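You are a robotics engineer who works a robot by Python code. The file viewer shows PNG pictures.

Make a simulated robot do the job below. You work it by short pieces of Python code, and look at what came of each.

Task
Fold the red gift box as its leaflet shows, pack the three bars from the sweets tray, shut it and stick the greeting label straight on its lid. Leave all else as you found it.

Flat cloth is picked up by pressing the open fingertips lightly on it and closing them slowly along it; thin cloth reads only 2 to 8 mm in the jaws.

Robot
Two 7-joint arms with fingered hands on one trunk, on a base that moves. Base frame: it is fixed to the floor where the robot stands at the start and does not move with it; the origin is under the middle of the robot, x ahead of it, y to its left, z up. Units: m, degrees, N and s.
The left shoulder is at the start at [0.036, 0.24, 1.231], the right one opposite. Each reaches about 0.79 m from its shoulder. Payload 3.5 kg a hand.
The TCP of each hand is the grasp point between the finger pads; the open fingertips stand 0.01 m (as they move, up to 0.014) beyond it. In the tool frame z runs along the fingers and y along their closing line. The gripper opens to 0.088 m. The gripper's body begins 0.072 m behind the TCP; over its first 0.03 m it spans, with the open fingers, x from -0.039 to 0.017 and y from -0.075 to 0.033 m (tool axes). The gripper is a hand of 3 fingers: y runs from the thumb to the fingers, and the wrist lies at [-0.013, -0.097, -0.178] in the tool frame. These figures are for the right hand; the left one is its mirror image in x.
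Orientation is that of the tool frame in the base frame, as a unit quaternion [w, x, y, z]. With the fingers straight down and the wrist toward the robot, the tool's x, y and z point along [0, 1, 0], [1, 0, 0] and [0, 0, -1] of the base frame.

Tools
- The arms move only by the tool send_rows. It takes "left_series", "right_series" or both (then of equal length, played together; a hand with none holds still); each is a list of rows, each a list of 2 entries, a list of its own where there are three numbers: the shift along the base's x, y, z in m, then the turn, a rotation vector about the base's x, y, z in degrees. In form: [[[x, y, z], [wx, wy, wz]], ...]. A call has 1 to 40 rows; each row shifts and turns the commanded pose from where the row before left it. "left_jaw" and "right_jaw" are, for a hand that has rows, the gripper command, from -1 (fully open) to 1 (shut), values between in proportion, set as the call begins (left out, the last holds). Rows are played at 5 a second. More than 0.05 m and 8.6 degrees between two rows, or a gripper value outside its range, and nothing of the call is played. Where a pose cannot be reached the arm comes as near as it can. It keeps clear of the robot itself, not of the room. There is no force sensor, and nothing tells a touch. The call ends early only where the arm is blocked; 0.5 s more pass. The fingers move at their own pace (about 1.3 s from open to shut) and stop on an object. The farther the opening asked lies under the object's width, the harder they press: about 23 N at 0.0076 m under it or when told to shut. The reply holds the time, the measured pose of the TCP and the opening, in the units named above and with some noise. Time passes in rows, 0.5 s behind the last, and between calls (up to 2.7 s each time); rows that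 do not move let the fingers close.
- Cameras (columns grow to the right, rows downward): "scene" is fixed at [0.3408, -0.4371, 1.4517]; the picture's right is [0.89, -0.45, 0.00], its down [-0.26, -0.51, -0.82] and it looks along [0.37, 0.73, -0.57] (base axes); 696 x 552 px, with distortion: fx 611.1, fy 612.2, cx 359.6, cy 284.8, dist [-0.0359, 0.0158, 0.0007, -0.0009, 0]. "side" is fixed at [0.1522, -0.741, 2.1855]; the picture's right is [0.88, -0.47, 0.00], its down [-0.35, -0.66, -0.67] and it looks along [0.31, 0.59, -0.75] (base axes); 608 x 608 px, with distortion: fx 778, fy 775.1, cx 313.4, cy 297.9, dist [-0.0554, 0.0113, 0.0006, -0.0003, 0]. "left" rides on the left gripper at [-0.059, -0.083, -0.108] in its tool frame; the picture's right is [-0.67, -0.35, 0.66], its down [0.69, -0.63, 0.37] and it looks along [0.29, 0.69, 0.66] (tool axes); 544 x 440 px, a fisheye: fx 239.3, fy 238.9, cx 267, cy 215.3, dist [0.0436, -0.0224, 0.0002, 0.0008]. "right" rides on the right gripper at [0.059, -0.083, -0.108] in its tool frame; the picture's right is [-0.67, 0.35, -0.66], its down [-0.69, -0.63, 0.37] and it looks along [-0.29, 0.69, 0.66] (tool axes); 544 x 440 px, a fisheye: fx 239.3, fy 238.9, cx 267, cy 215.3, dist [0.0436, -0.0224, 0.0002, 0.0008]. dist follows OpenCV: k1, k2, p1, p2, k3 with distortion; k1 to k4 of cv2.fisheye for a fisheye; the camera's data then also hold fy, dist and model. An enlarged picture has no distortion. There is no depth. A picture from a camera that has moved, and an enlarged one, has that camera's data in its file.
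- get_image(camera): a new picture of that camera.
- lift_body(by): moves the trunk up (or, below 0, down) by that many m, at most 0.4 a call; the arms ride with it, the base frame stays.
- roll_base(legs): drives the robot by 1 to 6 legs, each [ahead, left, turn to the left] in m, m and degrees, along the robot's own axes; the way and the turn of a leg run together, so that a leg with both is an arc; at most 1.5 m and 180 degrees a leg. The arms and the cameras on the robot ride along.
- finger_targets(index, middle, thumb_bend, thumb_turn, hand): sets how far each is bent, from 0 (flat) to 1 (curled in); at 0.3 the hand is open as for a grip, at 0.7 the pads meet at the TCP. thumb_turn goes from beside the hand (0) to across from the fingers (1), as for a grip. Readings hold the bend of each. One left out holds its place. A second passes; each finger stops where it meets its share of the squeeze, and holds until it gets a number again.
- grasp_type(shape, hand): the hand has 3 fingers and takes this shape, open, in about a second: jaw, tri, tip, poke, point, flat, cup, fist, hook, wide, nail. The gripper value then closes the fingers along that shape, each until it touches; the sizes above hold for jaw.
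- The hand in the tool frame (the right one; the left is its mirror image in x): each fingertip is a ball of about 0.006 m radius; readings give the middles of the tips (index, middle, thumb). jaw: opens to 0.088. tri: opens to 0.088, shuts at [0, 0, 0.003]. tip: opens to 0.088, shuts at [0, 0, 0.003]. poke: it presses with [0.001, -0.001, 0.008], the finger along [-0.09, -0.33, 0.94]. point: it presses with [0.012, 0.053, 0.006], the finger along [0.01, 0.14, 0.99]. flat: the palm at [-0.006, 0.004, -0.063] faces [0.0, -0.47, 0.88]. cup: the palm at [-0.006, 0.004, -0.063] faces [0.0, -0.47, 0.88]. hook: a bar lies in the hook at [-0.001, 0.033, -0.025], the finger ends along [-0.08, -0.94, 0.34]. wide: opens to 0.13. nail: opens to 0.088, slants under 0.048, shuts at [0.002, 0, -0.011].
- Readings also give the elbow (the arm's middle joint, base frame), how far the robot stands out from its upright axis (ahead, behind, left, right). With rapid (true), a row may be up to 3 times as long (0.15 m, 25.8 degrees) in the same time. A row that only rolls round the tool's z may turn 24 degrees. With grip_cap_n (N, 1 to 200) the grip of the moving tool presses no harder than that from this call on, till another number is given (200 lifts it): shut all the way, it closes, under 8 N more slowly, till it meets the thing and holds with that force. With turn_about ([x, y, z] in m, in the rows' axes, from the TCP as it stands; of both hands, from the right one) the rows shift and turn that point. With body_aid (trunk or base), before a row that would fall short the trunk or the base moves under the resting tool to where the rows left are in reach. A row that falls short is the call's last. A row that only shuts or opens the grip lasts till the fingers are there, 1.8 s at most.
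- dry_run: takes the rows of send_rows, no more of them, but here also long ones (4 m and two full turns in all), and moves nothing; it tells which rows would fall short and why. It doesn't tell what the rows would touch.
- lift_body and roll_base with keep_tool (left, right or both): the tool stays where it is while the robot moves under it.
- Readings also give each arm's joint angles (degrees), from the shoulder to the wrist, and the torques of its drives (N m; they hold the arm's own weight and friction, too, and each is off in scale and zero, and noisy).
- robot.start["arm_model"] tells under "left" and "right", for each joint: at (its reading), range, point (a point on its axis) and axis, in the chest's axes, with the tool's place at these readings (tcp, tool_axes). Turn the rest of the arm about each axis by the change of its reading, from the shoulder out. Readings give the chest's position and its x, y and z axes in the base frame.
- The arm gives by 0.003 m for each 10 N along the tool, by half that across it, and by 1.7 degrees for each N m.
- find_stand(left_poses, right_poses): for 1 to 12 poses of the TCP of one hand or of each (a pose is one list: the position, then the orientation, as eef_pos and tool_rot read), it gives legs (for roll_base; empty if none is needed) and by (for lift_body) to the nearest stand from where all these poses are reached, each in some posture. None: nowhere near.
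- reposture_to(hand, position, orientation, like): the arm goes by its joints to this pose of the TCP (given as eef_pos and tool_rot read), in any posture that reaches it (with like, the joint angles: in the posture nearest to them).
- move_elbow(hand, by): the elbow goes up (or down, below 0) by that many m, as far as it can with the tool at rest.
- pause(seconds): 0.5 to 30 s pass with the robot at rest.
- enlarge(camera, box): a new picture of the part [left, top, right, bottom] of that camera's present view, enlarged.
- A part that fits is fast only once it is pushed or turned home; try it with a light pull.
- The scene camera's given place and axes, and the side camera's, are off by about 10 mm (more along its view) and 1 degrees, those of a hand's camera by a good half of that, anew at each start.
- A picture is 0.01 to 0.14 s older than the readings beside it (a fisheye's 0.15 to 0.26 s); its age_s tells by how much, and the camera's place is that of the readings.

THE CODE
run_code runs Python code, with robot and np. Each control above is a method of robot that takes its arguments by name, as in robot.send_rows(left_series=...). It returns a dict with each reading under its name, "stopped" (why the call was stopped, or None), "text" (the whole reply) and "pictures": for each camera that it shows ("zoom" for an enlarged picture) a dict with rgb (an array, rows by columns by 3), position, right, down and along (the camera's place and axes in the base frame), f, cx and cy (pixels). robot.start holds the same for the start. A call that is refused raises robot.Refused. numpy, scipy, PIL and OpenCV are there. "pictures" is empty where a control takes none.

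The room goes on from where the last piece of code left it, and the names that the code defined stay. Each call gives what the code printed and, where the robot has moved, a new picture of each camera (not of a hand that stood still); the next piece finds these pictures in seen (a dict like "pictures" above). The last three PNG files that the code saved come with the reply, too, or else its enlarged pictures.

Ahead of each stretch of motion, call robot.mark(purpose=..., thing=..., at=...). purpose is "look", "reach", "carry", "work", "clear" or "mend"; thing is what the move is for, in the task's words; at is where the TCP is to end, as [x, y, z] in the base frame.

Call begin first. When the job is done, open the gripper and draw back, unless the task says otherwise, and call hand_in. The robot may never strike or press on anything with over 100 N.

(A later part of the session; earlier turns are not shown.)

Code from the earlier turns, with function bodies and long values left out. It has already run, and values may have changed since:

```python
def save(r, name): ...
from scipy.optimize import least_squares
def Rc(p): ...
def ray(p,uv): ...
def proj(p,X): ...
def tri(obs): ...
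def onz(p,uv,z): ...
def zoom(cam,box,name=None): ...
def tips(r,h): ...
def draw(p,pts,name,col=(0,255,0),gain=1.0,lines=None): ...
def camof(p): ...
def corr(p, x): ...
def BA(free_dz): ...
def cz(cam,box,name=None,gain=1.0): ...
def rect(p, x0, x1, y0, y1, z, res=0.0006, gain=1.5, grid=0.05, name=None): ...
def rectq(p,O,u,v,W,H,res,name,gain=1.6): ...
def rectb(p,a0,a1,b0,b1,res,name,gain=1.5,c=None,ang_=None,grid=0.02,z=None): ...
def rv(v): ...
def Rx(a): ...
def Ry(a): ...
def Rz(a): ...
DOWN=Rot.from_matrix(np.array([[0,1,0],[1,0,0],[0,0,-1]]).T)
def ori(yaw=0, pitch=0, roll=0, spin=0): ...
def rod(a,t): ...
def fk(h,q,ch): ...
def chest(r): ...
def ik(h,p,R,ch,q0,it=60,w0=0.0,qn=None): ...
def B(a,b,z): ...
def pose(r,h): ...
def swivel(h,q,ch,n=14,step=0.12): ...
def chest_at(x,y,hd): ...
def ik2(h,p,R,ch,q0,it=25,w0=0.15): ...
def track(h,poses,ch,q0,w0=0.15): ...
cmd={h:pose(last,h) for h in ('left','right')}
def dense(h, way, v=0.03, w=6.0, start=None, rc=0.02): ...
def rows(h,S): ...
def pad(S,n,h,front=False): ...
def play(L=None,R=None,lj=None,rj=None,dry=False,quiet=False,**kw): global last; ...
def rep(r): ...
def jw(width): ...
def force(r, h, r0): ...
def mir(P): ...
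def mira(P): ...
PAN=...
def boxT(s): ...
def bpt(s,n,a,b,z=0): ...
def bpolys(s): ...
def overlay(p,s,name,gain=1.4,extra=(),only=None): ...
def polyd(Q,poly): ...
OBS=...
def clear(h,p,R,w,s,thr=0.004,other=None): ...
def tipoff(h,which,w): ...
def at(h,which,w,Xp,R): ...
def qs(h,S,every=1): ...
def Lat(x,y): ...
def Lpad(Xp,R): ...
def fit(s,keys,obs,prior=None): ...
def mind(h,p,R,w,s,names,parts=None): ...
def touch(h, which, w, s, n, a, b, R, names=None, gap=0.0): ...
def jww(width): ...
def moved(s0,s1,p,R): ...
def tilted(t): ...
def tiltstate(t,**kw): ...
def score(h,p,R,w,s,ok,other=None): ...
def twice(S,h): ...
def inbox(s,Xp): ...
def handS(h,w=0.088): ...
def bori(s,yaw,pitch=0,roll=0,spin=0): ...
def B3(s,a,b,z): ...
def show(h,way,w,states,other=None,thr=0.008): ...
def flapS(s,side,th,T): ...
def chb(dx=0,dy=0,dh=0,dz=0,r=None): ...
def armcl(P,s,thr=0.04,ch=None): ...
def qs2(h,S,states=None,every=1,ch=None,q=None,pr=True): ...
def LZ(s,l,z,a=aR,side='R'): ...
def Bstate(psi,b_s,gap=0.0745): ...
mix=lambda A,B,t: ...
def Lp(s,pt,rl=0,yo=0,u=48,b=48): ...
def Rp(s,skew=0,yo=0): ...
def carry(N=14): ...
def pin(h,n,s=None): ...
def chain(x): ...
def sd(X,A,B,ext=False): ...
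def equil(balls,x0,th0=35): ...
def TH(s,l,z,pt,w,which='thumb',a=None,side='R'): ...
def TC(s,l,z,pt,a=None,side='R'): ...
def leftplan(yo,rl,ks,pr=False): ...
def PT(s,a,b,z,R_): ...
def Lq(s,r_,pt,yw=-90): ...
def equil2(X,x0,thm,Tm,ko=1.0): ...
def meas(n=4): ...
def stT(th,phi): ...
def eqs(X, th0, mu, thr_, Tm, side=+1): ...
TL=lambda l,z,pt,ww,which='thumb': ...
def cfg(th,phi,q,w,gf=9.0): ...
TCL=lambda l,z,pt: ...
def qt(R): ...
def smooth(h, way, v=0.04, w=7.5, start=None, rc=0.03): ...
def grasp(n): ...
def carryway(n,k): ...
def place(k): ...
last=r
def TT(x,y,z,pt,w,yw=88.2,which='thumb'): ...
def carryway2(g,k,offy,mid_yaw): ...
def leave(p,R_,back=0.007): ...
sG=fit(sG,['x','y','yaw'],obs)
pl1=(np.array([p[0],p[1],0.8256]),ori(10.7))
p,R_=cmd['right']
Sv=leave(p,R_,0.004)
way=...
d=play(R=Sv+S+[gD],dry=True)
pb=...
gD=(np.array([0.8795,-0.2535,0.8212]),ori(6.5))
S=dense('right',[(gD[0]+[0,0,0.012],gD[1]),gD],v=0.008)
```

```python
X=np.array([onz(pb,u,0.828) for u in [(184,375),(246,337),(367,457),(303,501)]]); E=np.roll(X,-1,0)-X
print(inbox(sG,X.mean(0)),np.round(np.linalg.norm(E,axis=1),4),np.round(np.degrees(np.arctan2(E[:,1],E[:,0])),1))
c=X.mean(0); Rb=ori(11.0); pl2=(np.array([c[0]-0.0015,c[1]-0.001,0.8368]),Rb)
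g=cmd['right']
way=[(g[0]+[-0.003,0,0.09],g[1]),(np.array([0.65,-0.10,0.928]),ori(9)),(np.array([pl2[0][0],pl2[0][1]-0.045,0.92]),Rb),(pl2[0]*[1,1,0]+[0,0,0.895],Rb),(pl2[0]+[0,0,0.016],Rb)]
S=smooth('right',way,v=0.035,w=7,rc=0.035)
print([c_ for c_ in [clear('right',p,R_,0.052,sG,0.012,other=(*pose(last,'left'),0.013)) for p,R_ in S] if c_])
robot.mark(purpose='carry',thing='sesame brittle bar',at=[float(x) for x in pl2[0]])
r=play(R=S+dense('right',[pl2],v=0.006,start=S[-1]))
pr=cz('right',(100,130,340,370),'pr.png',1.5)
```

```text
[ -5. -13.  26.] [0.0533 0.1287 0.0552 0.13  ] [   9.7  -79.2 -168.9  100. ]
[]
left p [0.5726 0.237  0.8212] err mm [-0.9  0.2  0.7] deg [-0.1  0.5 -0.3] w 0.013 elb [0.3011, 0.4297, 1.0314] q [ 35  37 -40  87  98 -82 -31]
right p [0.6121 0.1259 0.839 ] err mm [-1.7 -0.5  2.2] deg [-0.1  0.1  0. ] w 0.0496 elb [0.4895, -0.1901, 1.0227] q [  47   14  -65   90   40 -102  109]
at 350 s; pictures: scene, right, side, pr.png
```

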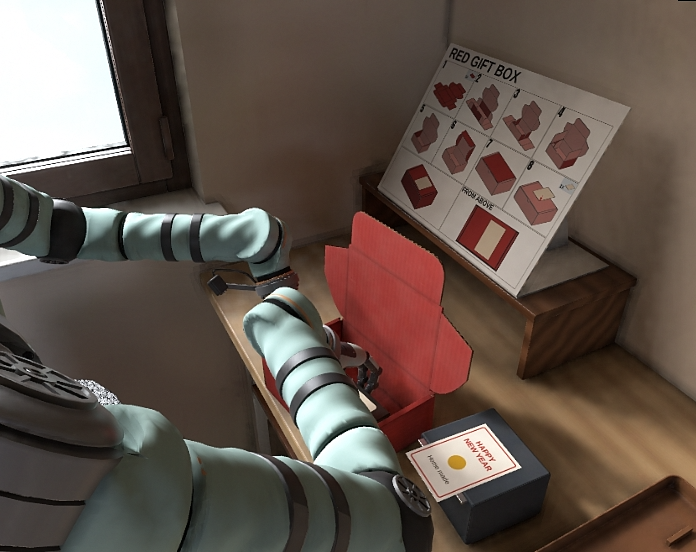

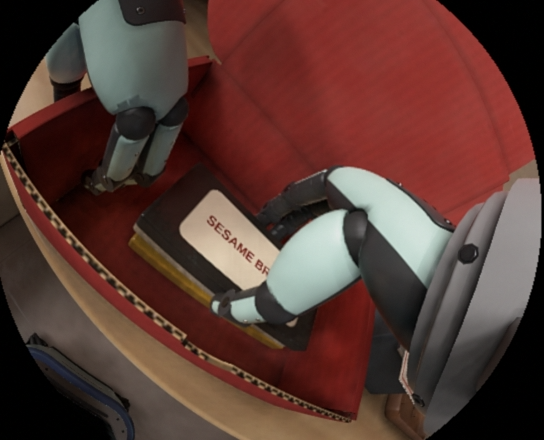

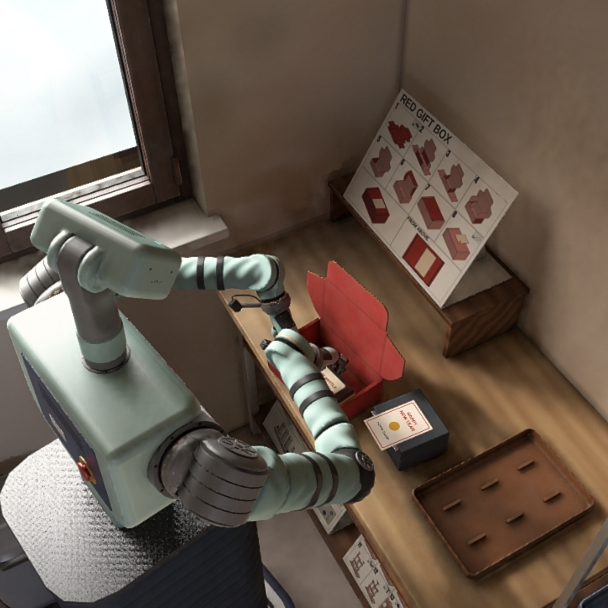

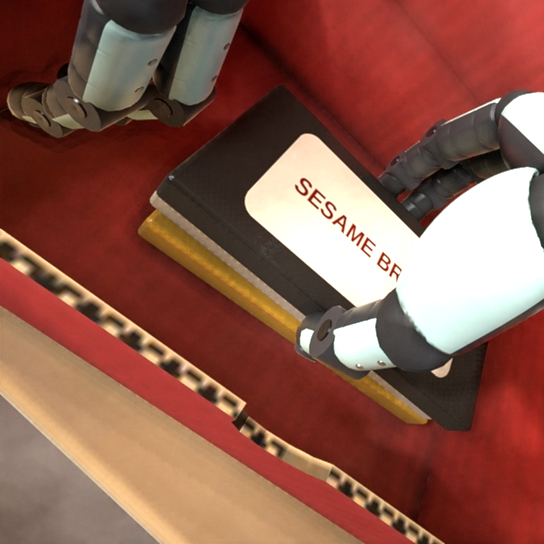

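```python
def gam(s): return s['back']+s['lid']-90
def LF(s,b,u,d): return bpt(s,'lid',137+u,b,d)
def RLid(s,psi,rho,pt=0): return Rz(s['yaw'])*Ry(-gam(s)-rho)*Rz(psi)*Ry(-pt)*DOWN
def pdist(h,p,R,w,s,parts,panels):
    Cc,rr,nn=handS(h,w); m=np.isin(nn,parts); Wd=R.apply(Cc[m])+p; T=boxT(s)
    return min((polyd((Wd-T[n][1])@T[n][0],PAN[n][3])-rr[m]-0.00135).min() for n in panels)*1000
def sweep_pose(h,s,dl,w,r,u,rho,psi0,gap=0.5):
    sg=1 if h=='left' else -1; fl='dL' if h=='left' else 'dR'; st=dict(s,dL=dl,dR=dl)
    def mk(x):
        R_=RLid(s,sg*x[0],rho); X=bpt(st,fl,137+u,sg*(97+r),-x[1]); return at(h,'thumb',w,X,R_)
    def res(x):
        p,R_=mk(x); Cc,rr,nn=handS(h,w); T=boxT(st)['lid']; m=np.isin(nn,['index','middle'])
        dd=(((R_.apply(Cc[m])+p-T[1])@T[0])[:,2]-rr[m]-0.00135).min()*1000
        return [pdist(h,p,R_,w,st,['thumb'],[fl]),dd-gap]
    x=least_squares(res,[psi0,11.0]).x; return mk(x),x,st
sA=dict(sG,dL=1.2,dR=1.2)
for w,r,u,rho in [(0.038,36,96,18),(0.038,36,96,10)]:
  for h in ['left','right']:
    psi=-118; print(h,w,r,u,rho)
    for dl in [0,15,30,45,60,72,82]:
        (p,R_),x,st=sweep_pose(h,sA,dl,w,r,u,rho,psi); psi=x[0]
        T=boxT(st)['lid']; print(dl,np.round(x,1),np.round((p-T[1])@T[0]*1000-[137,0,0]),np.round(p,3),clear(h,p,R_,w,st,0.006))
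```

```text
left 0.038 36 96 18
0 [-123.9   11.8] [ 95. 112.   3.] [0.673 0.265 0.964] {'middle-lid': 0, 'thumb-dL': 0}
15 [-111.1   11.1] [ 96. 111.   8.] [0.668 0.263 0.966] {'middle-lid': 0, 'thumb-dL': 0}
30 [-98.7  10.4] [ 98. 108.  14.] [0.663 0.259 0.969] {'middle-lid': 0, 'thumb-dL': 0}
45 [-87.    9.3] [ 99. 104.  19.] [0.659 0.254 0.971] {'middle-lid': 0, 'thumb-dL': 0}
60 [-76.6   7.8] [101.  97.  23.] [0.657 0.247 0.972] {'middle-lid': 0, 'thumb-dL': 0, 'middle-tuck': 3}
72 [-70.9   7.3] [101.  91.  25.] [0.655 0.24  0.973] {'middle-lid': 1, 'thumb-dL': 0, 'middle-tuck': 2}
82 [-67.9   7.4] [102.  86.  27.] [0.655 0.235 0.974] {'middle-lid': 1, 'thumb-dL': 0, 'middle-tuck': 1}
right 0.038 36 96 18
0 [-123.9   11.8] [  95. -112.    3.] [0.713 0.044 0.964] {'middle-lid': 0, 'thumb-dR': 0}
15 [-111.1   11.1] [  96. -111.    8.] [0.707 0.044 0.966] {'middle-lid': 0, 'thumb-dR': 0}
30 [-98.7  10.4] [  98. -108.   14.] [0.701 0.046 0.969] {'middle-lid': 0, 'thumb-dR': 0}
45 [-87.    9.3] [  99. -104.   19.] [0.696 0.049 0.971] {'middle-lid': 1, 'thumb-dR': 0}
60 [-76.6   7.8] [101. -97.  23.] [0.691 0.055 0.972] {'middle-lid': 0, 'thumb-dR': 0, 'middle-tuck': 3}
72 [-70.9   7.4] [101. -91.  25.] [0.688 0.061 0.973] {'middle-lid': 1, 'thumb-dR': 0, 'middle-tuck': 2}
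82 [-67.9   7.3] [102. -86.  27.] [0.685 0.066 0.974] {'middle-lid': 1, 'thumb-dR': 0, 'middle-tuck': 1}
left 0.038 36 96 10
0 [-120.2    9.5] [ 97. 111.   4.] [0.672 0.264 0.967] {'middle-lid': 0, 'thumb-dL': 0, 'palm-tuck': 1}
15 [-108.5    9.1] [ 98. 110.   9.] [0.667 0.262 0.968] {'middle-lid': 0, 'thumb-dL': 0, 'palm-tuck': 4}
30 [-97.    8.5] [ 98. 107.  14.] [0.663 0.258 0.969] {'middle-lid': 0, 'thumb-dL': 0}
45 [-86.2   7.7] [ 99. 103.  19.] [0.659 0.253 0.971] {'middle-lid': 0, 'thumb-dL': 0, 'middle-tuck': 2}
60 [-78.5   7.4] [100.  97.  23.] [0.656 0.246 0.972] {'middle-lid': 1, 'thumb-dL': 0, 'middle-tuck': 1}
72 [-74.6   7.4] [100.  91.  26.] [0.654 0.24  0.972] {'middle-lid': 1, 'thumb-dL': 0, 'middle-tuck': 0}
82 [-72.2   7.4] [100.  85.  28.] [0.654 0.234 0.973] {'middle-lid': 1, 'thumb-dL': 0, 'middle-tuck': 0}
right 0.038 36 96 10
0 [-120.2    9.5] [  97. -111.    4.] [0.712 0.045 0.967] {'middle-lid': 0, 'thumb-dR': 0, 'palm-tuck': 1}
15 [-108.5    9.1] [  98. -110.    9.] [0.706 0.045 0.968] {'middle-lid': 0, 'thumb-dR': 0, 'palm-tuck': 4}
30 [-97.    8.5] [  98. -107.   14.] [0.701 0.047 0.969] {'middle-lid': 0, 'thumb-dR': 0}
45 [-86.2   7.7] [  99. -103.   19.] [0.695 0.05  0.971] {'middle-lid': 0, 'thumb-dR': 0, 'middle-tuck': 2}
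60 [-78.5   7.4] [100. -97.  23.] [0.69  0.056 0.972] {'middle-lid': 1, 'thumb-dR': 0, 'middle-tuck': 0}
72 [-74.6   7.4] [100. -91.  26.] [0.687 0.061 0.972] {'middle-lid': 1, 'thumb-dR': 0, 'middle-tuck': 1}
82 [-72.2   7.3] [100. -85.  28.] [0.684 0.066 0.973] {'middle-lid': 1, 'thumb-dR': 0, 'middle-tuck': 0}
at 350 s; pictures: none, as the robot has not moved
```

```python
def planA(s,w=0.038,r=36,u=96,rho=18):
    out={}
    for h in ['left','right']:
        psi=-122; W=[];ST=[]
        for dl in [0,15,30,45,60,72,82]:
            pr_,x,st=sweep_pose(h,s,dl,w,r,u,rho,psi); psi=x[0]; W.append(pr_); ST.append(st)
        out[h]=W
    return out,ST
WA,STA=planA(sA)
def entry(h,s,u,b=113,d=3.0,psi=-138,rho=18):
    sg=1 if h=='left' else -1; return (LF(s,sg*b,u,d),RLid(s,sg*psi,rho))
def pinchA(h,s,b=96.0,u=97,d=35,psi=-88,rho=18):
    sg=1 if h=='left' else -1; return (LF(s,sg*b,u,d),RLid(s,sg*psi,rho))
pR_,RR_=cmd['right']; pL_,RL_=cmd['left']
eR=entry('right',sA,150,b=120); eL=entry('left',sA,150,b=120)
wayR=[(pR_+[0,0,0.09],RR_),(B3(sA,15,-110,195),bori(sA,75)),(B3(sA,55,-135,225),RLid(sA,125,14)),eR,entry('right',sA,97)]
wayL=[(pL_+[0,0,0.075],RL_),(B3(sA,5,125,190),bori(sA,-108)),(B3(sA,55,130,225),RLid(sA,-128,14)),eL,entry('left',sA,97)]
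SR=[(pR_,RR_)]*3+smooth('right',wayR,v=0.03,w=8,rc=0.025); SL=smooth('left',wayL,v=0.022,w=6,rc=0.025)
SL=pad(SL,len(SR),'left',front=True)
print(len(SR),len(SL))
for i,((p,R_),(p2,R2)) in enumerate(zip(SR,SL)):
    print(i,clear('right',p,R_,0.062,sA,0.01,other=(p2,R2,0.038)) if i<len(SR)-6 else clear('right',p,R_,0.038,sA,0.01),clear('left',p2,R2,0.038,sA,0.01))
sT35=dict(sA,lid=35.5,dL=92,dR=92)
for h,S in [('right',SR),('left',SL)]:
    S2=S+WA[h]+[pinchA(h,sA),pinchA(h,dict(sA,lid=15)),pinchA(h,sT35)]
    print(h); qs2(h,S2,sA,every=3)
```

```text
26 26
0 {} {'index-floor': 6, 'middle-floor': 6, 'thumb-oL': 9, 'thumb-sL': 9, 'index-table': 9, 'middle-table': 9}
1 {} {'index-floor': 6, 'middle-floor': 6, 'thumb-oL': 9, 'thumb-sL': 9, 'index-table': 9, 'middle-table': 9}
2 {} {'index-floor': 6, 'middle-floor': 6, 'thumb-oL': 9, 'thumb-sL': 9, 'index-table': 9, 'middle-table': 9}
3 {} {'index-floor': 6, 'middle-floor': 6, 'thumb-oL': 9, 'thumb-sL': 9, 'index-table': 9, 'middle-table': 9}
4 {} {'index-floor': 6, 'middle-floor': 6, 'thumb-oL': 9, 'thumb-sL': 9, 'index-table': 9, 'middle-table': 9}
5 {} {'index-floor': 6, 'middle-floor': 6, 'thumb-oL': 9, 'thumb-sL': 9, 'index-table': 9, 'middle-table': 9}
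6 {} {'index-floor': 6, 'middle-floor': 6, 'thumb-oL': 9, 'thumb-sL': 9, 'index-table': 9, 'middle-table': 9}
7 {} {'index-floor': 6, 'middle-floor': 6, 'thumb-oL': 9, 'thumb-sL': 9, 'index-table': 9, 'middle-table': 9}
8 {} {'index-floor': 6, 'middle-floor': 6, 'thumb-oL': 9, 'thumb-sL': 9, 'index-table': 9, 'middle-table': 9}
9 {} {}
10 {} {}
11 {} {}
12 {} {}
13 {} {}
14 {} {}
15 {} {}
16 {} {}
17 {} {}
18 {} {}
19 {} {}
20 {} {}
21 {} {}
22 {} {}
23 {'middle-lid': 9, 'middle-tuck': 9} {'middle-lid': 7, 'middle-dL': 7}
24 {'middle-lid': 7, 'middle-dR': 8, 'thumb-dR': 9} {'middle-lid': 7, 'middle-dL': 8, 'thumb-dL': 8}
25 {'middle-lid': 7, 'middle-dR': 9, 'thumb-dR': 6, 'palm-tuck': 10} {'middle-lid': 7, 'middle-dL': 9, 'thumb-dL': 6, 'palm-tuck': 10}
right
2 [0.614 0.126 0.837] [  42   11  -59   89   35 -101  102] err 0.000 elb [ 0.46 -0.19  1.  ] wr [0.52 0.1  1.01] {}
5 [0.614 0.126 0.912] [  41    7  -48   98   41 -118  100] err 0.000 elb [ 0.46 -0.17  1.  ] wr [0.52 0.09 1.09] {}
8 [0.624 0.102 0.945] [  45   19  -46  107   53 -108   80] err 0.000 elb [ 0.49 -0.22  1.03] wr [0.55 0.04 1.12] {}
11 [0.636 0.073 0.968] [ 51  34 -48 109  70 -87  52] err 0.000 elb [ 0.52 -0.28  1.08] wr [ 0.59 -0.01  1.15] {}
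14 [0.647 0.047 0.988] [ 56  43 -49 103  93 -76  16] err 0.000 elb [ 0.53 -0.31  1.12] wr [ 0.64 -0.05  1.17] {}
17 [0.666 0.03  1.006] [ 61  43 -48  93 115 -83 -15] err 0.000 elb [ 0.55 -0.31  1.14] wr [ 0.69 -0.06  1.19] {}
20 [0.686 0.022 1.02 ] [  66   39  -47   80  129 -100  -38] err 0.000 elb [ 0.56 -0.28  1.16] wr [ 0.73 -0.05  1.2 ] {}
23 [0.716 0.037 1.011] [  72   29  -48   62  133 -116  -57] err 0.000 elb [ 0.57 -0.22  1.17] wr [ 0.77 -0.01  1.2 ] {}
26 [0.713 0.044 0.964] [  64   29  -44   67  120 -102  -53] err 0.000 elb [ 0.55 -0.23  1.13] wr [ 0.75 -0.02  1.15] {}
29 [0.696 0.049 0.971] [ 55  38 -45  91  96 -75 -19] err 0.000 elb [ 0.53 -0.29  1.1 ] wr [ 0.68 -0.05  1.15] {}
32 [0.685 0.066 0.974] [ 54  40 -50 100  77 -67  11] err 0.000 elb [ 0.53 -0.3   1.1 ] wr [ 0.64 -0.04  1.14] {}
35 [0.62  0.044 0.929] [ 30  41 -54 122  22 -53  -8] err 0.000 elb [ 0.44 -0.36  1.03] wr [ 0.5  -0.08  1.04] {}
left
2 [0.574 0.237 0.82 ] [ 37  40 -45  87  99 -78 -32] err 0.000 elb [0.31 0.44 1.04] wr [0.57 0.32 1.01] {}
5 [0.574 0.237 0.82 ] [ 38  41 -48  88 100 -75 -33] err 0.000 elb [0.31 0.44 1.05] wr [0.57 0.32 1.01] {}
8 [0.574 0.237 0.82 ] [ 39  42 -49  88 100 -73 -33] err 0.000 elb [0.31 0.44 1.06] wr [0.57 0.32 1.01] {}
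11 [0.574 0.237 0.874] [ 43  47 -50  95 105 -76 -26] err 0.000 elb [0.32 0.46 1.08] wr [0.57 0.32 1.06] {}
14 [0.584 0.248 0.935] [ 50  50 -48  94 119 -86 -31] err 0.000 elb [0.34 0.47 1.12] wr [0.59 0.34 1.12] {}
17 [0.604 0.265 0.991] [  58   49  -46   84  137 -102  -41] err 0.000 elb [0.36 0.46 1.15] wr [0.63 0.36 1.17] {}
20 [0.642 0.276 1.02 ] [  66   44  -46   72  142 -117  -52] err 0.000 elb [0.4  0.44 1.17] wr [0.67 0.35 1.21] {}
23 [0.675 0.27  0.998] [  69   35  -45   60  137 -123  -65] err 0.000 elb [0.43 0.4  1.16] wr [0.71 0.33 1.19] {}
26 [0.673 0.265 0.964] [  61   36  -41   65  127 -110  -61] err 0.000 elb [0.41 0.41 1.13] wr [0.68 0.34 1.15] {}
29 [0.659 0.254 0.971] [ 49  45 -37  89 107 -81 -32] err 0.000 elb [0.35 0.45 1.1 ] wr [0.61 0.34 1.15] {}
32 [0.655 0.235 0.974] [ 47  48 -41 100  90 -67  -7] err 0.000 elb [0.33 0.47 1.1 ] wr [0.58 0.32 1.14] {}
35 [0.586 0.233 0.929] [ 18  51 -38 122  44 -39 -38] err 0.000 elb [0.21 0.48 1.04] wr [0.43 0.3  1.04] {}
at 350 s; pictures: none, as the robot has not moved
```

```python
eR=entry('right',sA,138,b=116); eL=entry('left',sA,138,b=116)
wayR=[(pR_+[0,0,0.09],RR_),(B3(sA,15,-110,195),bori(sA,75)),(B3(sA,58,-130,226),RLid(sA,127,14)),eR]
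wayL=[(pL_+[0,0,0.075],RL_),(B3(sA,5,125,190),bori(sA,-108)),(B3(sA,58,128,226),RLid(sA,-128,14)),eL]
SR=[(pR_,RR_)]*3+smooth('right',wayR,v=0.03,w=8,rc=0.025); SL=smooth('left',wayL,v=0.022,w=6,rc=0.025)
SL=pad(SL,len(SR),'left',front=True)
print([(i,c) for i,c in enumerate([(clear('right',p,R_,0.05,sA,0.008),clear('left',p2,R2,0.038,sA,0.005)) for (p,R_),(p2,R2) in zip(SR,SL)]) if c[0] or c[1]])
d=play(R=SR,L=SL,dry=True)
if 'every row is in reach' in d['text']:
    robot.mark(purpose='clear',thing='sesame brittle bar',at=[float(x) for x in SR[7][0]])
    r=play(R=SR[:8],rj=jw(0.064),grip_cap_n=200,quiet=True)
    robot.mark(purpose='reach',thing='dust flaps of the gift box',at=[float(x) for x in eR[0]])
    r=play(R=SR[8:],L=SL[8:],rj=jw(0.038),lj=jw(0.038),grip_cap_n=200)
    pa=cz('scene',(240,165,510,490),'pa.png',1.4)
    pb=cz('side',(245,240,435,440),'pb.png',1.4)
```

```text
[]
25 rows; every row is in reach
left fingertips at the last pose, as now bent (base frame): [[0.665, 0.264, 1.002], [0.676, 0.254, 1.003], [0.685, 0.281, 1.007]]
right fingertips at the last pose, as now bent (base frame): [[0.689, 0.052, 0.999], [0.696, 0.067, 1.001], [0.743, 0.024, 1.009]]
left p [0.6769 0.2686 1.0074] err mm [ 0.8 -0.5 -0.2] deg [ 0.2  0.4 -0.3] w 0.0354 elb [0.4277, 0.3972, 1.1634] q [  69   34  -42   60  138 -127  -61]
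right p [0.717  0.0401 1.0074] err mm [-0.1 -0.7 -0.2] deg [-0.1 -0.  -0.2] w 0.038 elb [0.5686, -0.2171, 1.168] q [  72   29  -48   62  133 -115  -57]
at 359 s; pictures: scene, right, left, side, pa.png, pb.png
```

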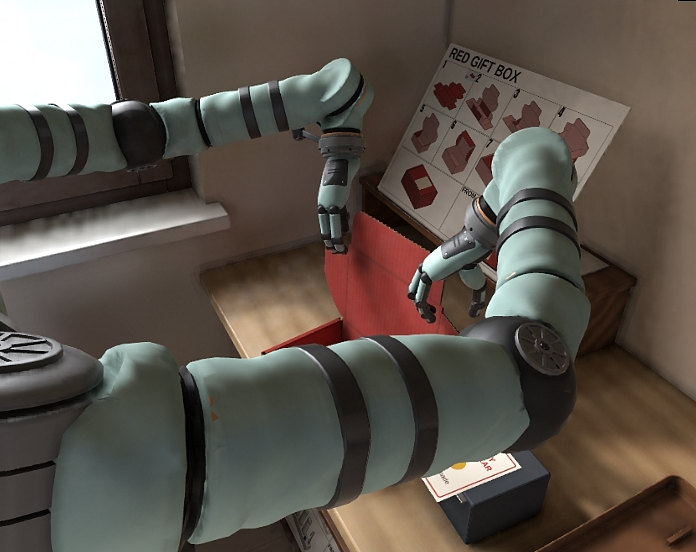

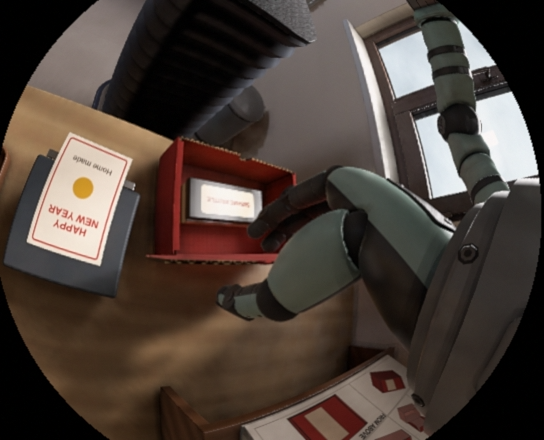

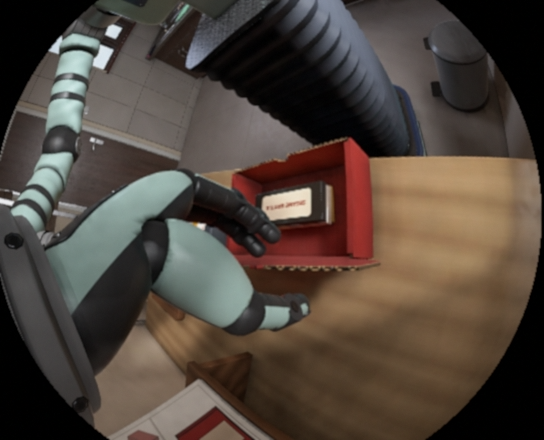

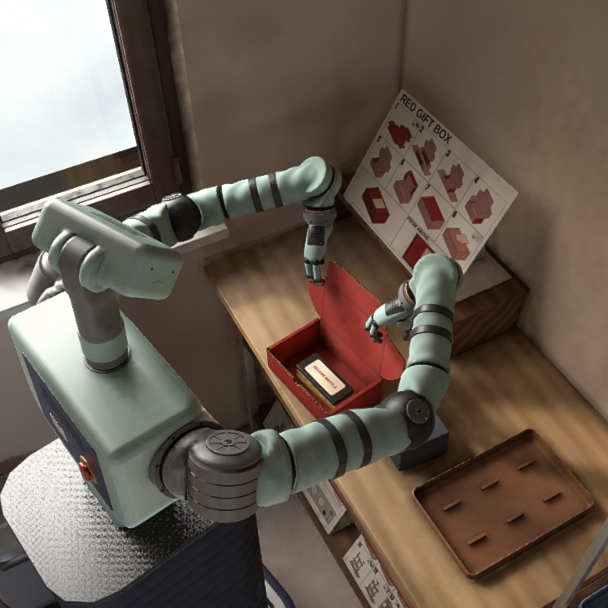

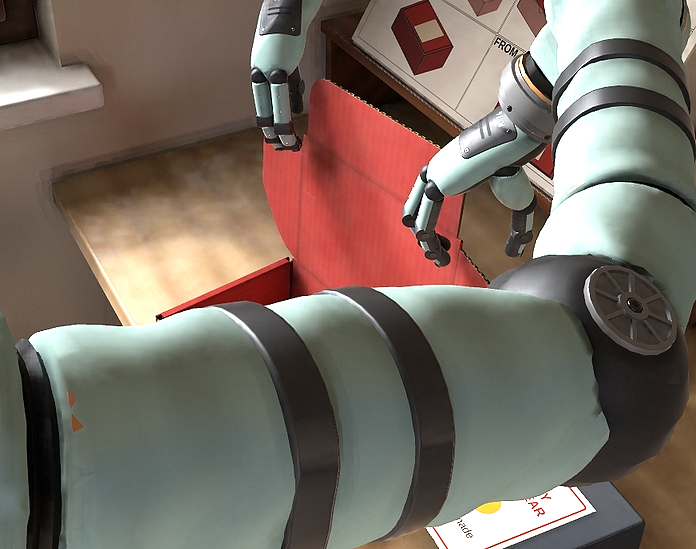

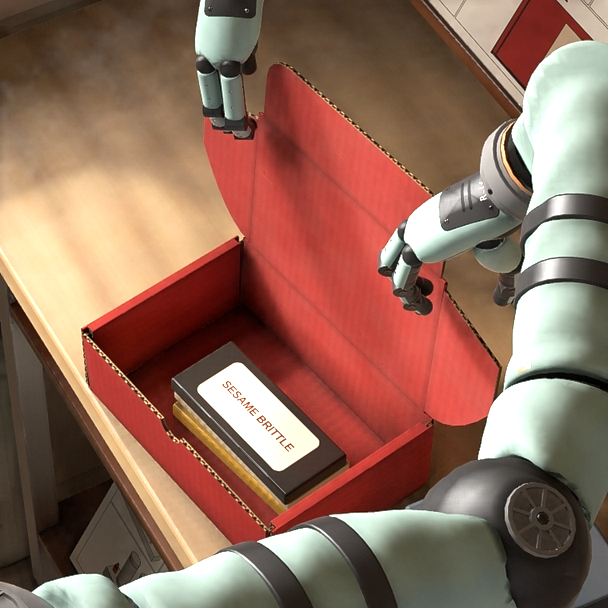

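```python
obs=[(pb,'front',(-137,105.7),(85,335)),(pb,'floor',(-70,107),(88,385)),(pb,'dR',(244,-156),(500,367)),(pb,'lid',(270,-97),(444,280)),(pb,'lid',(270,97),(262,114)),(pb,'oR',(70.5,-175),(432,424)),(pb,'front',(-137,-105.7),(270,532)),(pa,'lid',(270,-97),(461,240)),(pa,'front',(-137,105.7),(157,321))]
sA2=fit(sA,['x','y','yaw','lid'],obs)
print([np.round((tips(last,h)-boxT(sA2)['lid'][1])@boxT(sA2)['lid'][0]*1000-[137,0,0]) for h in ['left','right']])
pl=cz('left',(220,200,400,340),'pl.png',1.3); pr=cz('right',(130,190,310,340),'pr.png',1.3)
overlay(pl,sA2,'pl.png',only=['lid','dL','tuck'],extra=list(tips(last,'left'))); overlay(pr,sA2,'pr.png',only=['lid','dR','tuck'],extra=list(tips(last,'right')))
```

```text
{'x': 0.6172, 'y': 0.1401, 'yaw': 10.5, 'lid': -5.0} res [-2 -2  1  3  1  0  2  3 -2  0  0 -1 -1 -2  1  3  0 -2]
[array([[128., 104.,  22.],
       [131.,  92.,  12.],
       [141., 132., -18.]]), array([[ 128., -103.,   23.],
       [ 131.,  -92.,   14.],
       [ 140., -134.,  -16.]])]
at 359 s; pictures: pl.png, pr.png
```

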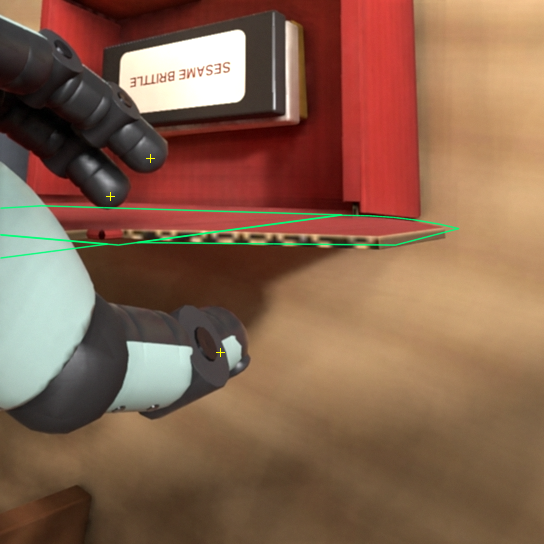

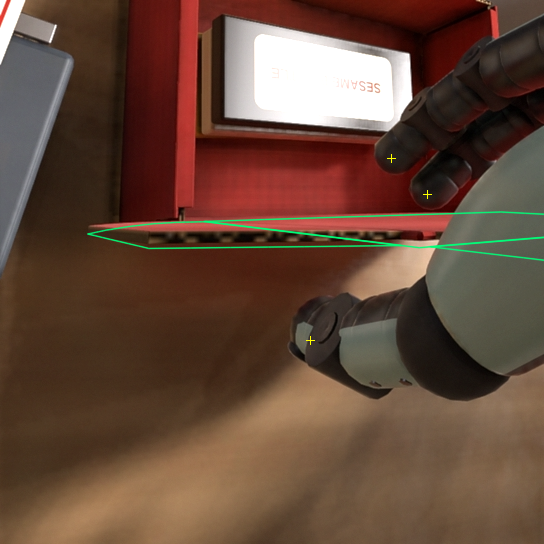

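```python
sA=dict(sA2); WA,STA=planA(sA)
SS={}
for h in ['left','right']:
    SS[h]=dense(h,[entry(h,sA,106,b=113,psi=-136)],v=0.012)+dense(h,WA[h][:5],v=0.008,w=6,start=entry(h,sA,106,b=113,psi=-136))
print(len(SS['left']),len(SS['right']))
robot.mark(purpose='work',thing='dust flaps of the gift box',at=[float(x) for x in WA['right'][-1][0]])
r=play(L=SS['left'],R=SS['right'])
print([np.round((tips(last,h)-boxT(sA)['lid'][1])@boxT(sA)['lid'][0]*1000-[137,0,0]) for h in ['left','right']])
pb=cz('side',(245,240,435,440),'pb.png',1.4)
pa=cz('scene',(270,190,490,400),'pa.png',1.4)
```

```text
13 13
left p [0.656  0.2473 0.9716] err mm [ 0.7  1.3 -0.8] deg [ 0.1  0.4 -0.6] w 0.0373 elb [0.3324, 0.4501, 1.078] q [ 44  42 -31  96  97 -82 -19]
right p [0.6898 0.0537 0.9716] err mm [-0.8 -1.  -0.8] deg [-0.4 -0.1  0.1] w 0.0381 elb [0.5223, -0.3, 1.0921] q [ 52  38 -43  98  86 -74  -4]
[array([[ 97.,  73.,  22.],
       [102.,  78.,   5.],
       [ 97., 124.,  27.]]), array([[  97.,  -72.,   22.],
       [ 101.,  -77.,    9.],
       [  96., -124.,   27.]])]
at 362 s; pictures: scene, right, left, side, pb.png, pa.png
```

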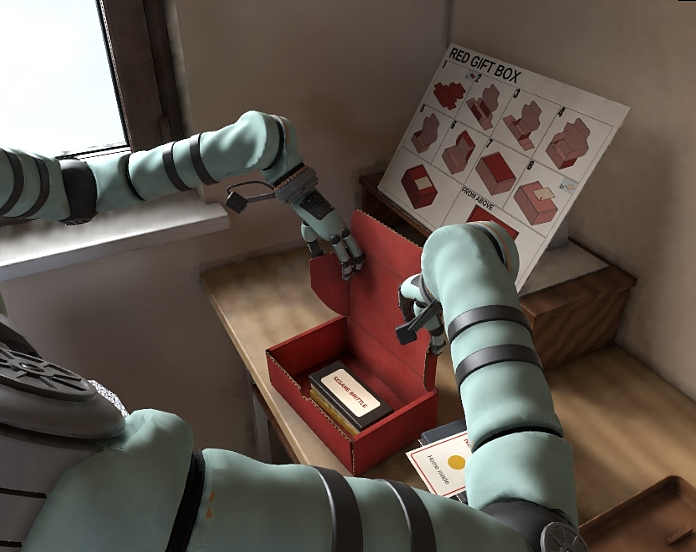

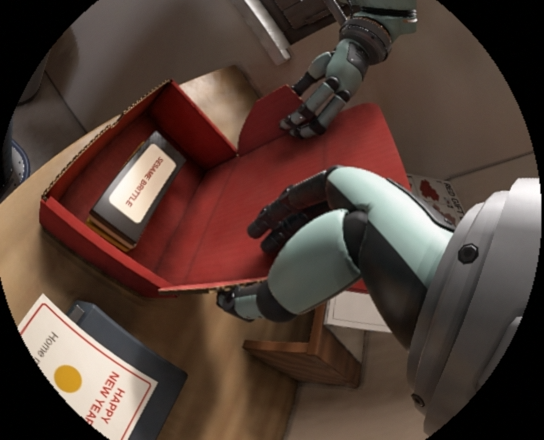

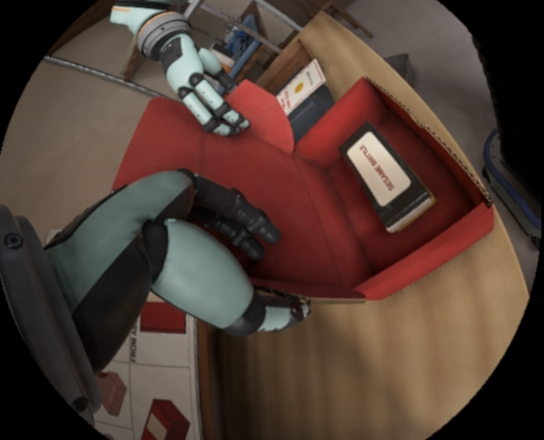

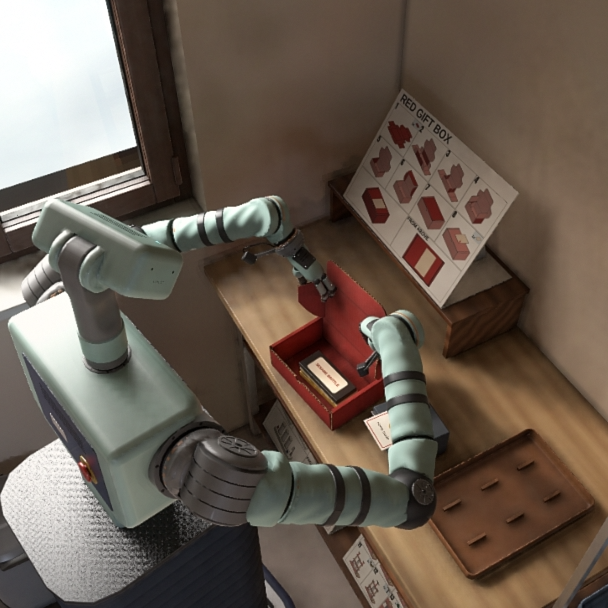

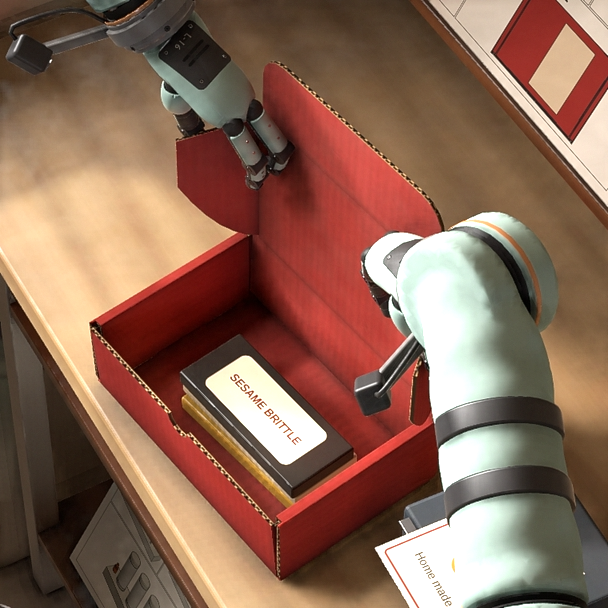

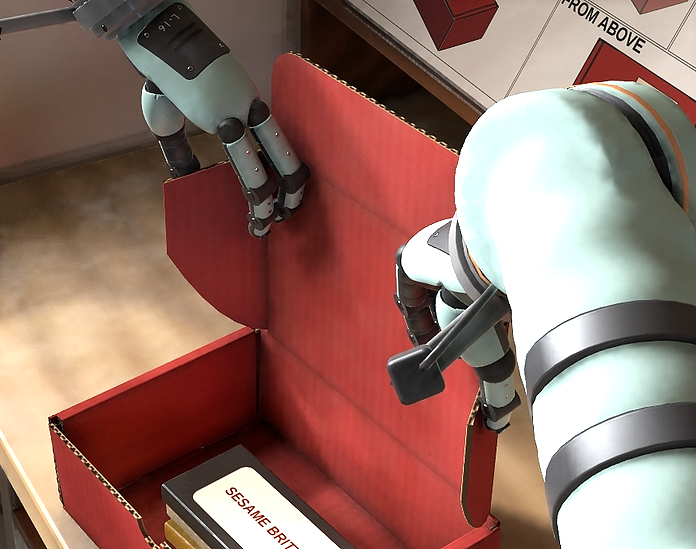

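```python
obs=[(pb,'front',(-137,105.7),(93,328)),(pb,'floor',(-70,107),(97,377)),(pb,'front',(-137,-105.7),(276,525)),(pb,'floor',(-70,-108),(281,579)),(pb,'dL',(244,156),(177,139)),(pb,'dL',(195,156),(178,187)),(pb,'tuck',(326,87),(270,63)),(pb,'oL',(70.5,175),(247,232)),(pb,'dR',(195,-156),(412,414)),
(pa,'dL',(244,156),(164,180)),(pa,'dL',(195,156),(168,253)),(pa,'tuck',(326,87),(282,55)),(pa,'front',(-137,105.7),(52,422)),(pa,'dR',(195,-156),(463,497)),(pa,'dR',(244,-156),(470,420)),(pa,'oL',(70.5,175),(252,325))]
sB=fit(dict(sA,dL=60,dR=60),['x','y','yaw','lid','dL','dR'],obs)
overlay(pb,sB,'ob.png',only=['lid','dL','dR','tuck','front','oL','back'])
print([np.round((tips(last,h)-boxT(sB)['lid'][1])@boxT(sB)['lid'][0]*1000-[137,0,0]) for h in ['left','right']])
```

```text
{'x': 0.6259, 'y': 0.1435, 'yaw': 10.5, 'lid': -2.1, 'dL': 54.9, 'dR': 59.9} res [-1 -3  0  4  3 -4  1 -1 -2 -1 -3 -1  3 -3  0 -2 -3  3  0  1 -4  1  2  2 -1 -1 -1  4  2  0  2  3]
[array([[ 98.,  71.,  26.],
       [101.,  76.,   9.],
       [ 97., 122.,  31.]]), array([[  98.,  -74.,   26.],
       [ 101.,  -79.,   13.],
       [  97., -126.,   32.]])]
at 362 s; pictures: ob.png
```

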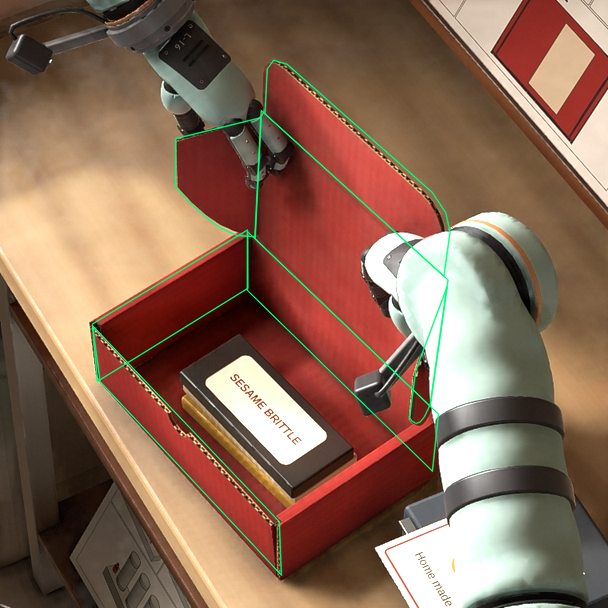

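```python
sB2=dict(sB,y=sB['y']-0.0005)
WB,_=planA(sB2)
for h in ['left','right']:
    pE=pinchA(h,sB2,b=86,d=32,psi=-76)
    SS[h]=dense(h,WB[h][5:]+[pE],v=0.005,w=5)
print(len(SS['left']),len(SS['right']))
r=play(L=SS['left'],R=SS['right'],quiet=True)
for h in ['left','right']:
    SS[h]=dense(h,[pinchA(h,sB2,b=94,d=35,psi=-88)],v=0.005,w=6.5); SS[h]=pad(SS[h],6,h)
r=play(L=SS['left'],R=SS['right'],lj=1,rj=1)
print([np.round((tips(last,h)-boxT(sB)['lid'][1])@boxT(sB)['lid'][0]*1000-[137,0,0]) for h in ['left','right']])
pb=cz('side',(245,240,435,440),'pb.png',1.4)
pa=cz('scene',(250,190,490,420),'pa.png',1.4)
```

```text
5 5
left p [0.6468 0.2436 0.9684] err mm [-0.4  1.1 -0.1] deg [ 0.   0.1 -0.3] w 0.0096 elb [0.3355, 0.4466, 1.0795] q [ 44  42 -32  96 101 -84 -29]
right p [0.6806 0.0585 0.9689] err mm [-0.8  0.9  0.4] deg [0.1 0.2 0.1] w 0.0142 elb [0.5269, -0.2971, 1.0966] q [ 53  38 -45  97  91 -74 -17]
[array([[ 96.,  99.,  39.],
       [ 98.,  93.,  26.],
       [ 95., 110.,  35.]]), array([[  93.,  -90.,   39.],
       [  97.,  -90.,   26.],
       [  93., -120.,   35.]])]
at 366 s; pictures: scene, right, left, side, pb.png, pa.png
```

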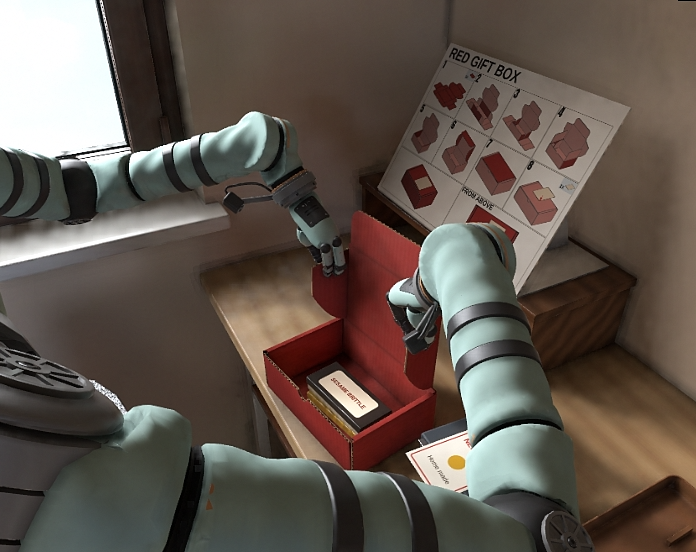

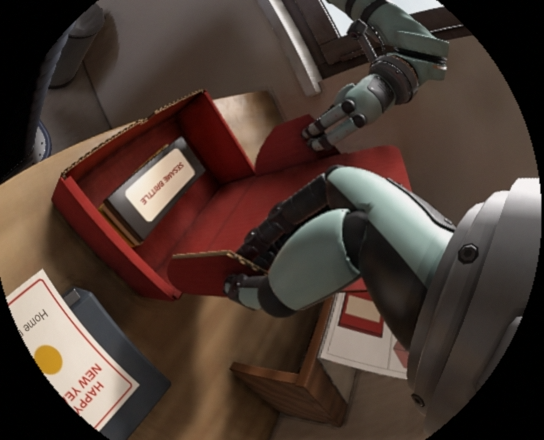

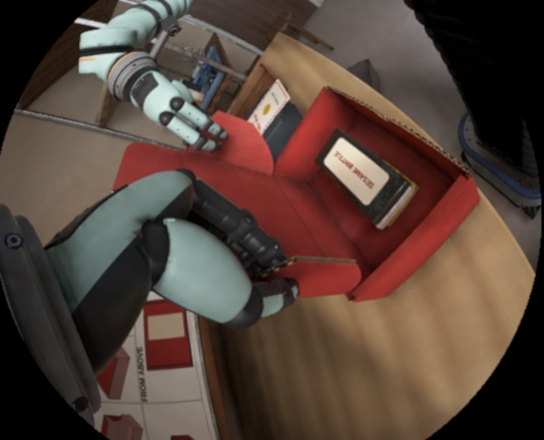

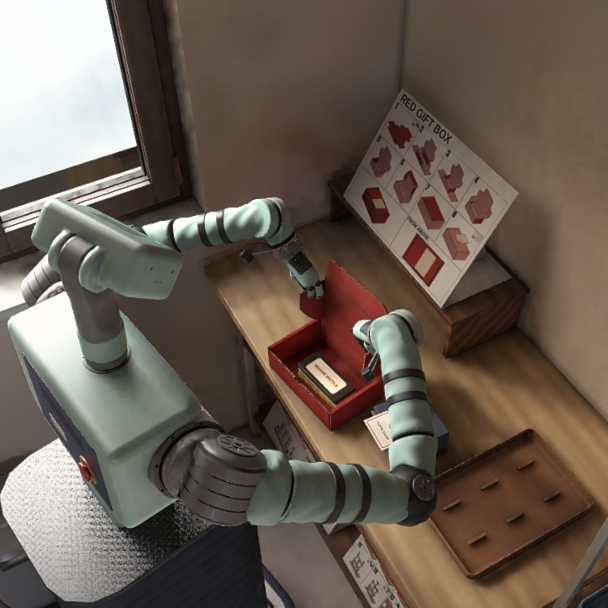

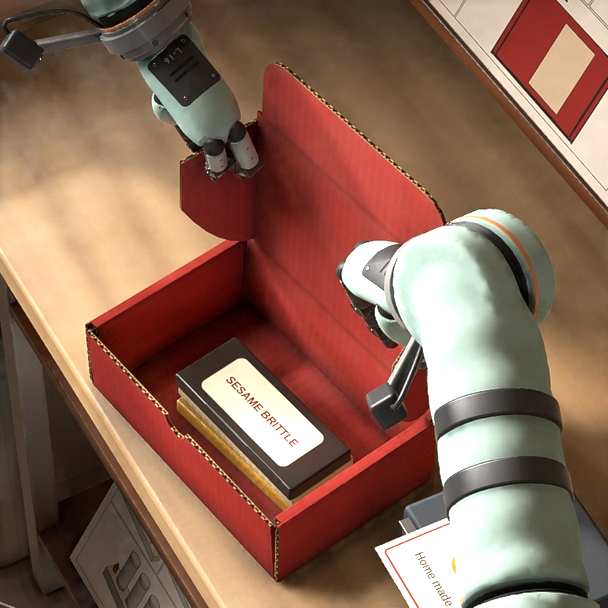

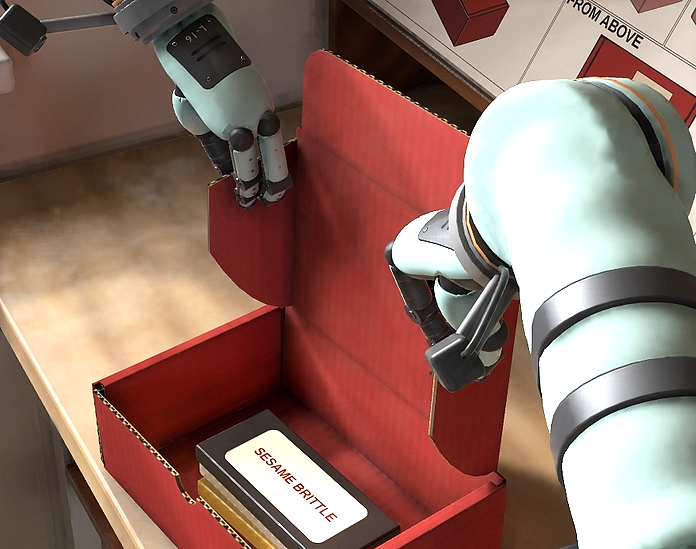

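```python
r=robot.pause(seconds=1.0); last=r; rep(r)
def lidtips(s): return [np.round((tips(last,h)-boxT(s)['lid'][1])@boxT(s)['lid'][0]*1000-[137,0,0]).astype(int).tolist() for h in ['left','right']]
print(lidtips(sB),last['left_bend'],last['right_bend'])
pb=cz('side',(245,240,435,440),'pb.png',1.4)
pa=cz('scene',(250,190,490,420),'pa.png',1.4)
```

```text
left p [0.6468 0.2429 0.9684] err mm [-0.4  0.4 -0.1] deg [ 0.1  0.1 -0.4] w 0.0006 elb [0.3382, 0.4484, 1.0801] q [ 44  42 -32  96 101 -84 -29]
right p [0.6801 0.0584 0.9693] err mm [-1.3  0.8  0.8] deg [0.1 0.2 0.1] w 0.0001 elb [0.5269, -0.2971, 1.0966] q [ 53  38 -45  97  91 -74 -17]
[[[95, 98, 40], [97, 95, 27], [95, 108, 35]], [[96, -98, 41], [99, -97, 27], [96, -108, 37]]] [0.73, 0.72, 0.6, 1.0] [0.73, 0.73, 0.6, 1.0]
at 367 s; pictures: scene, right, left, side, pb.png, pa.png
```

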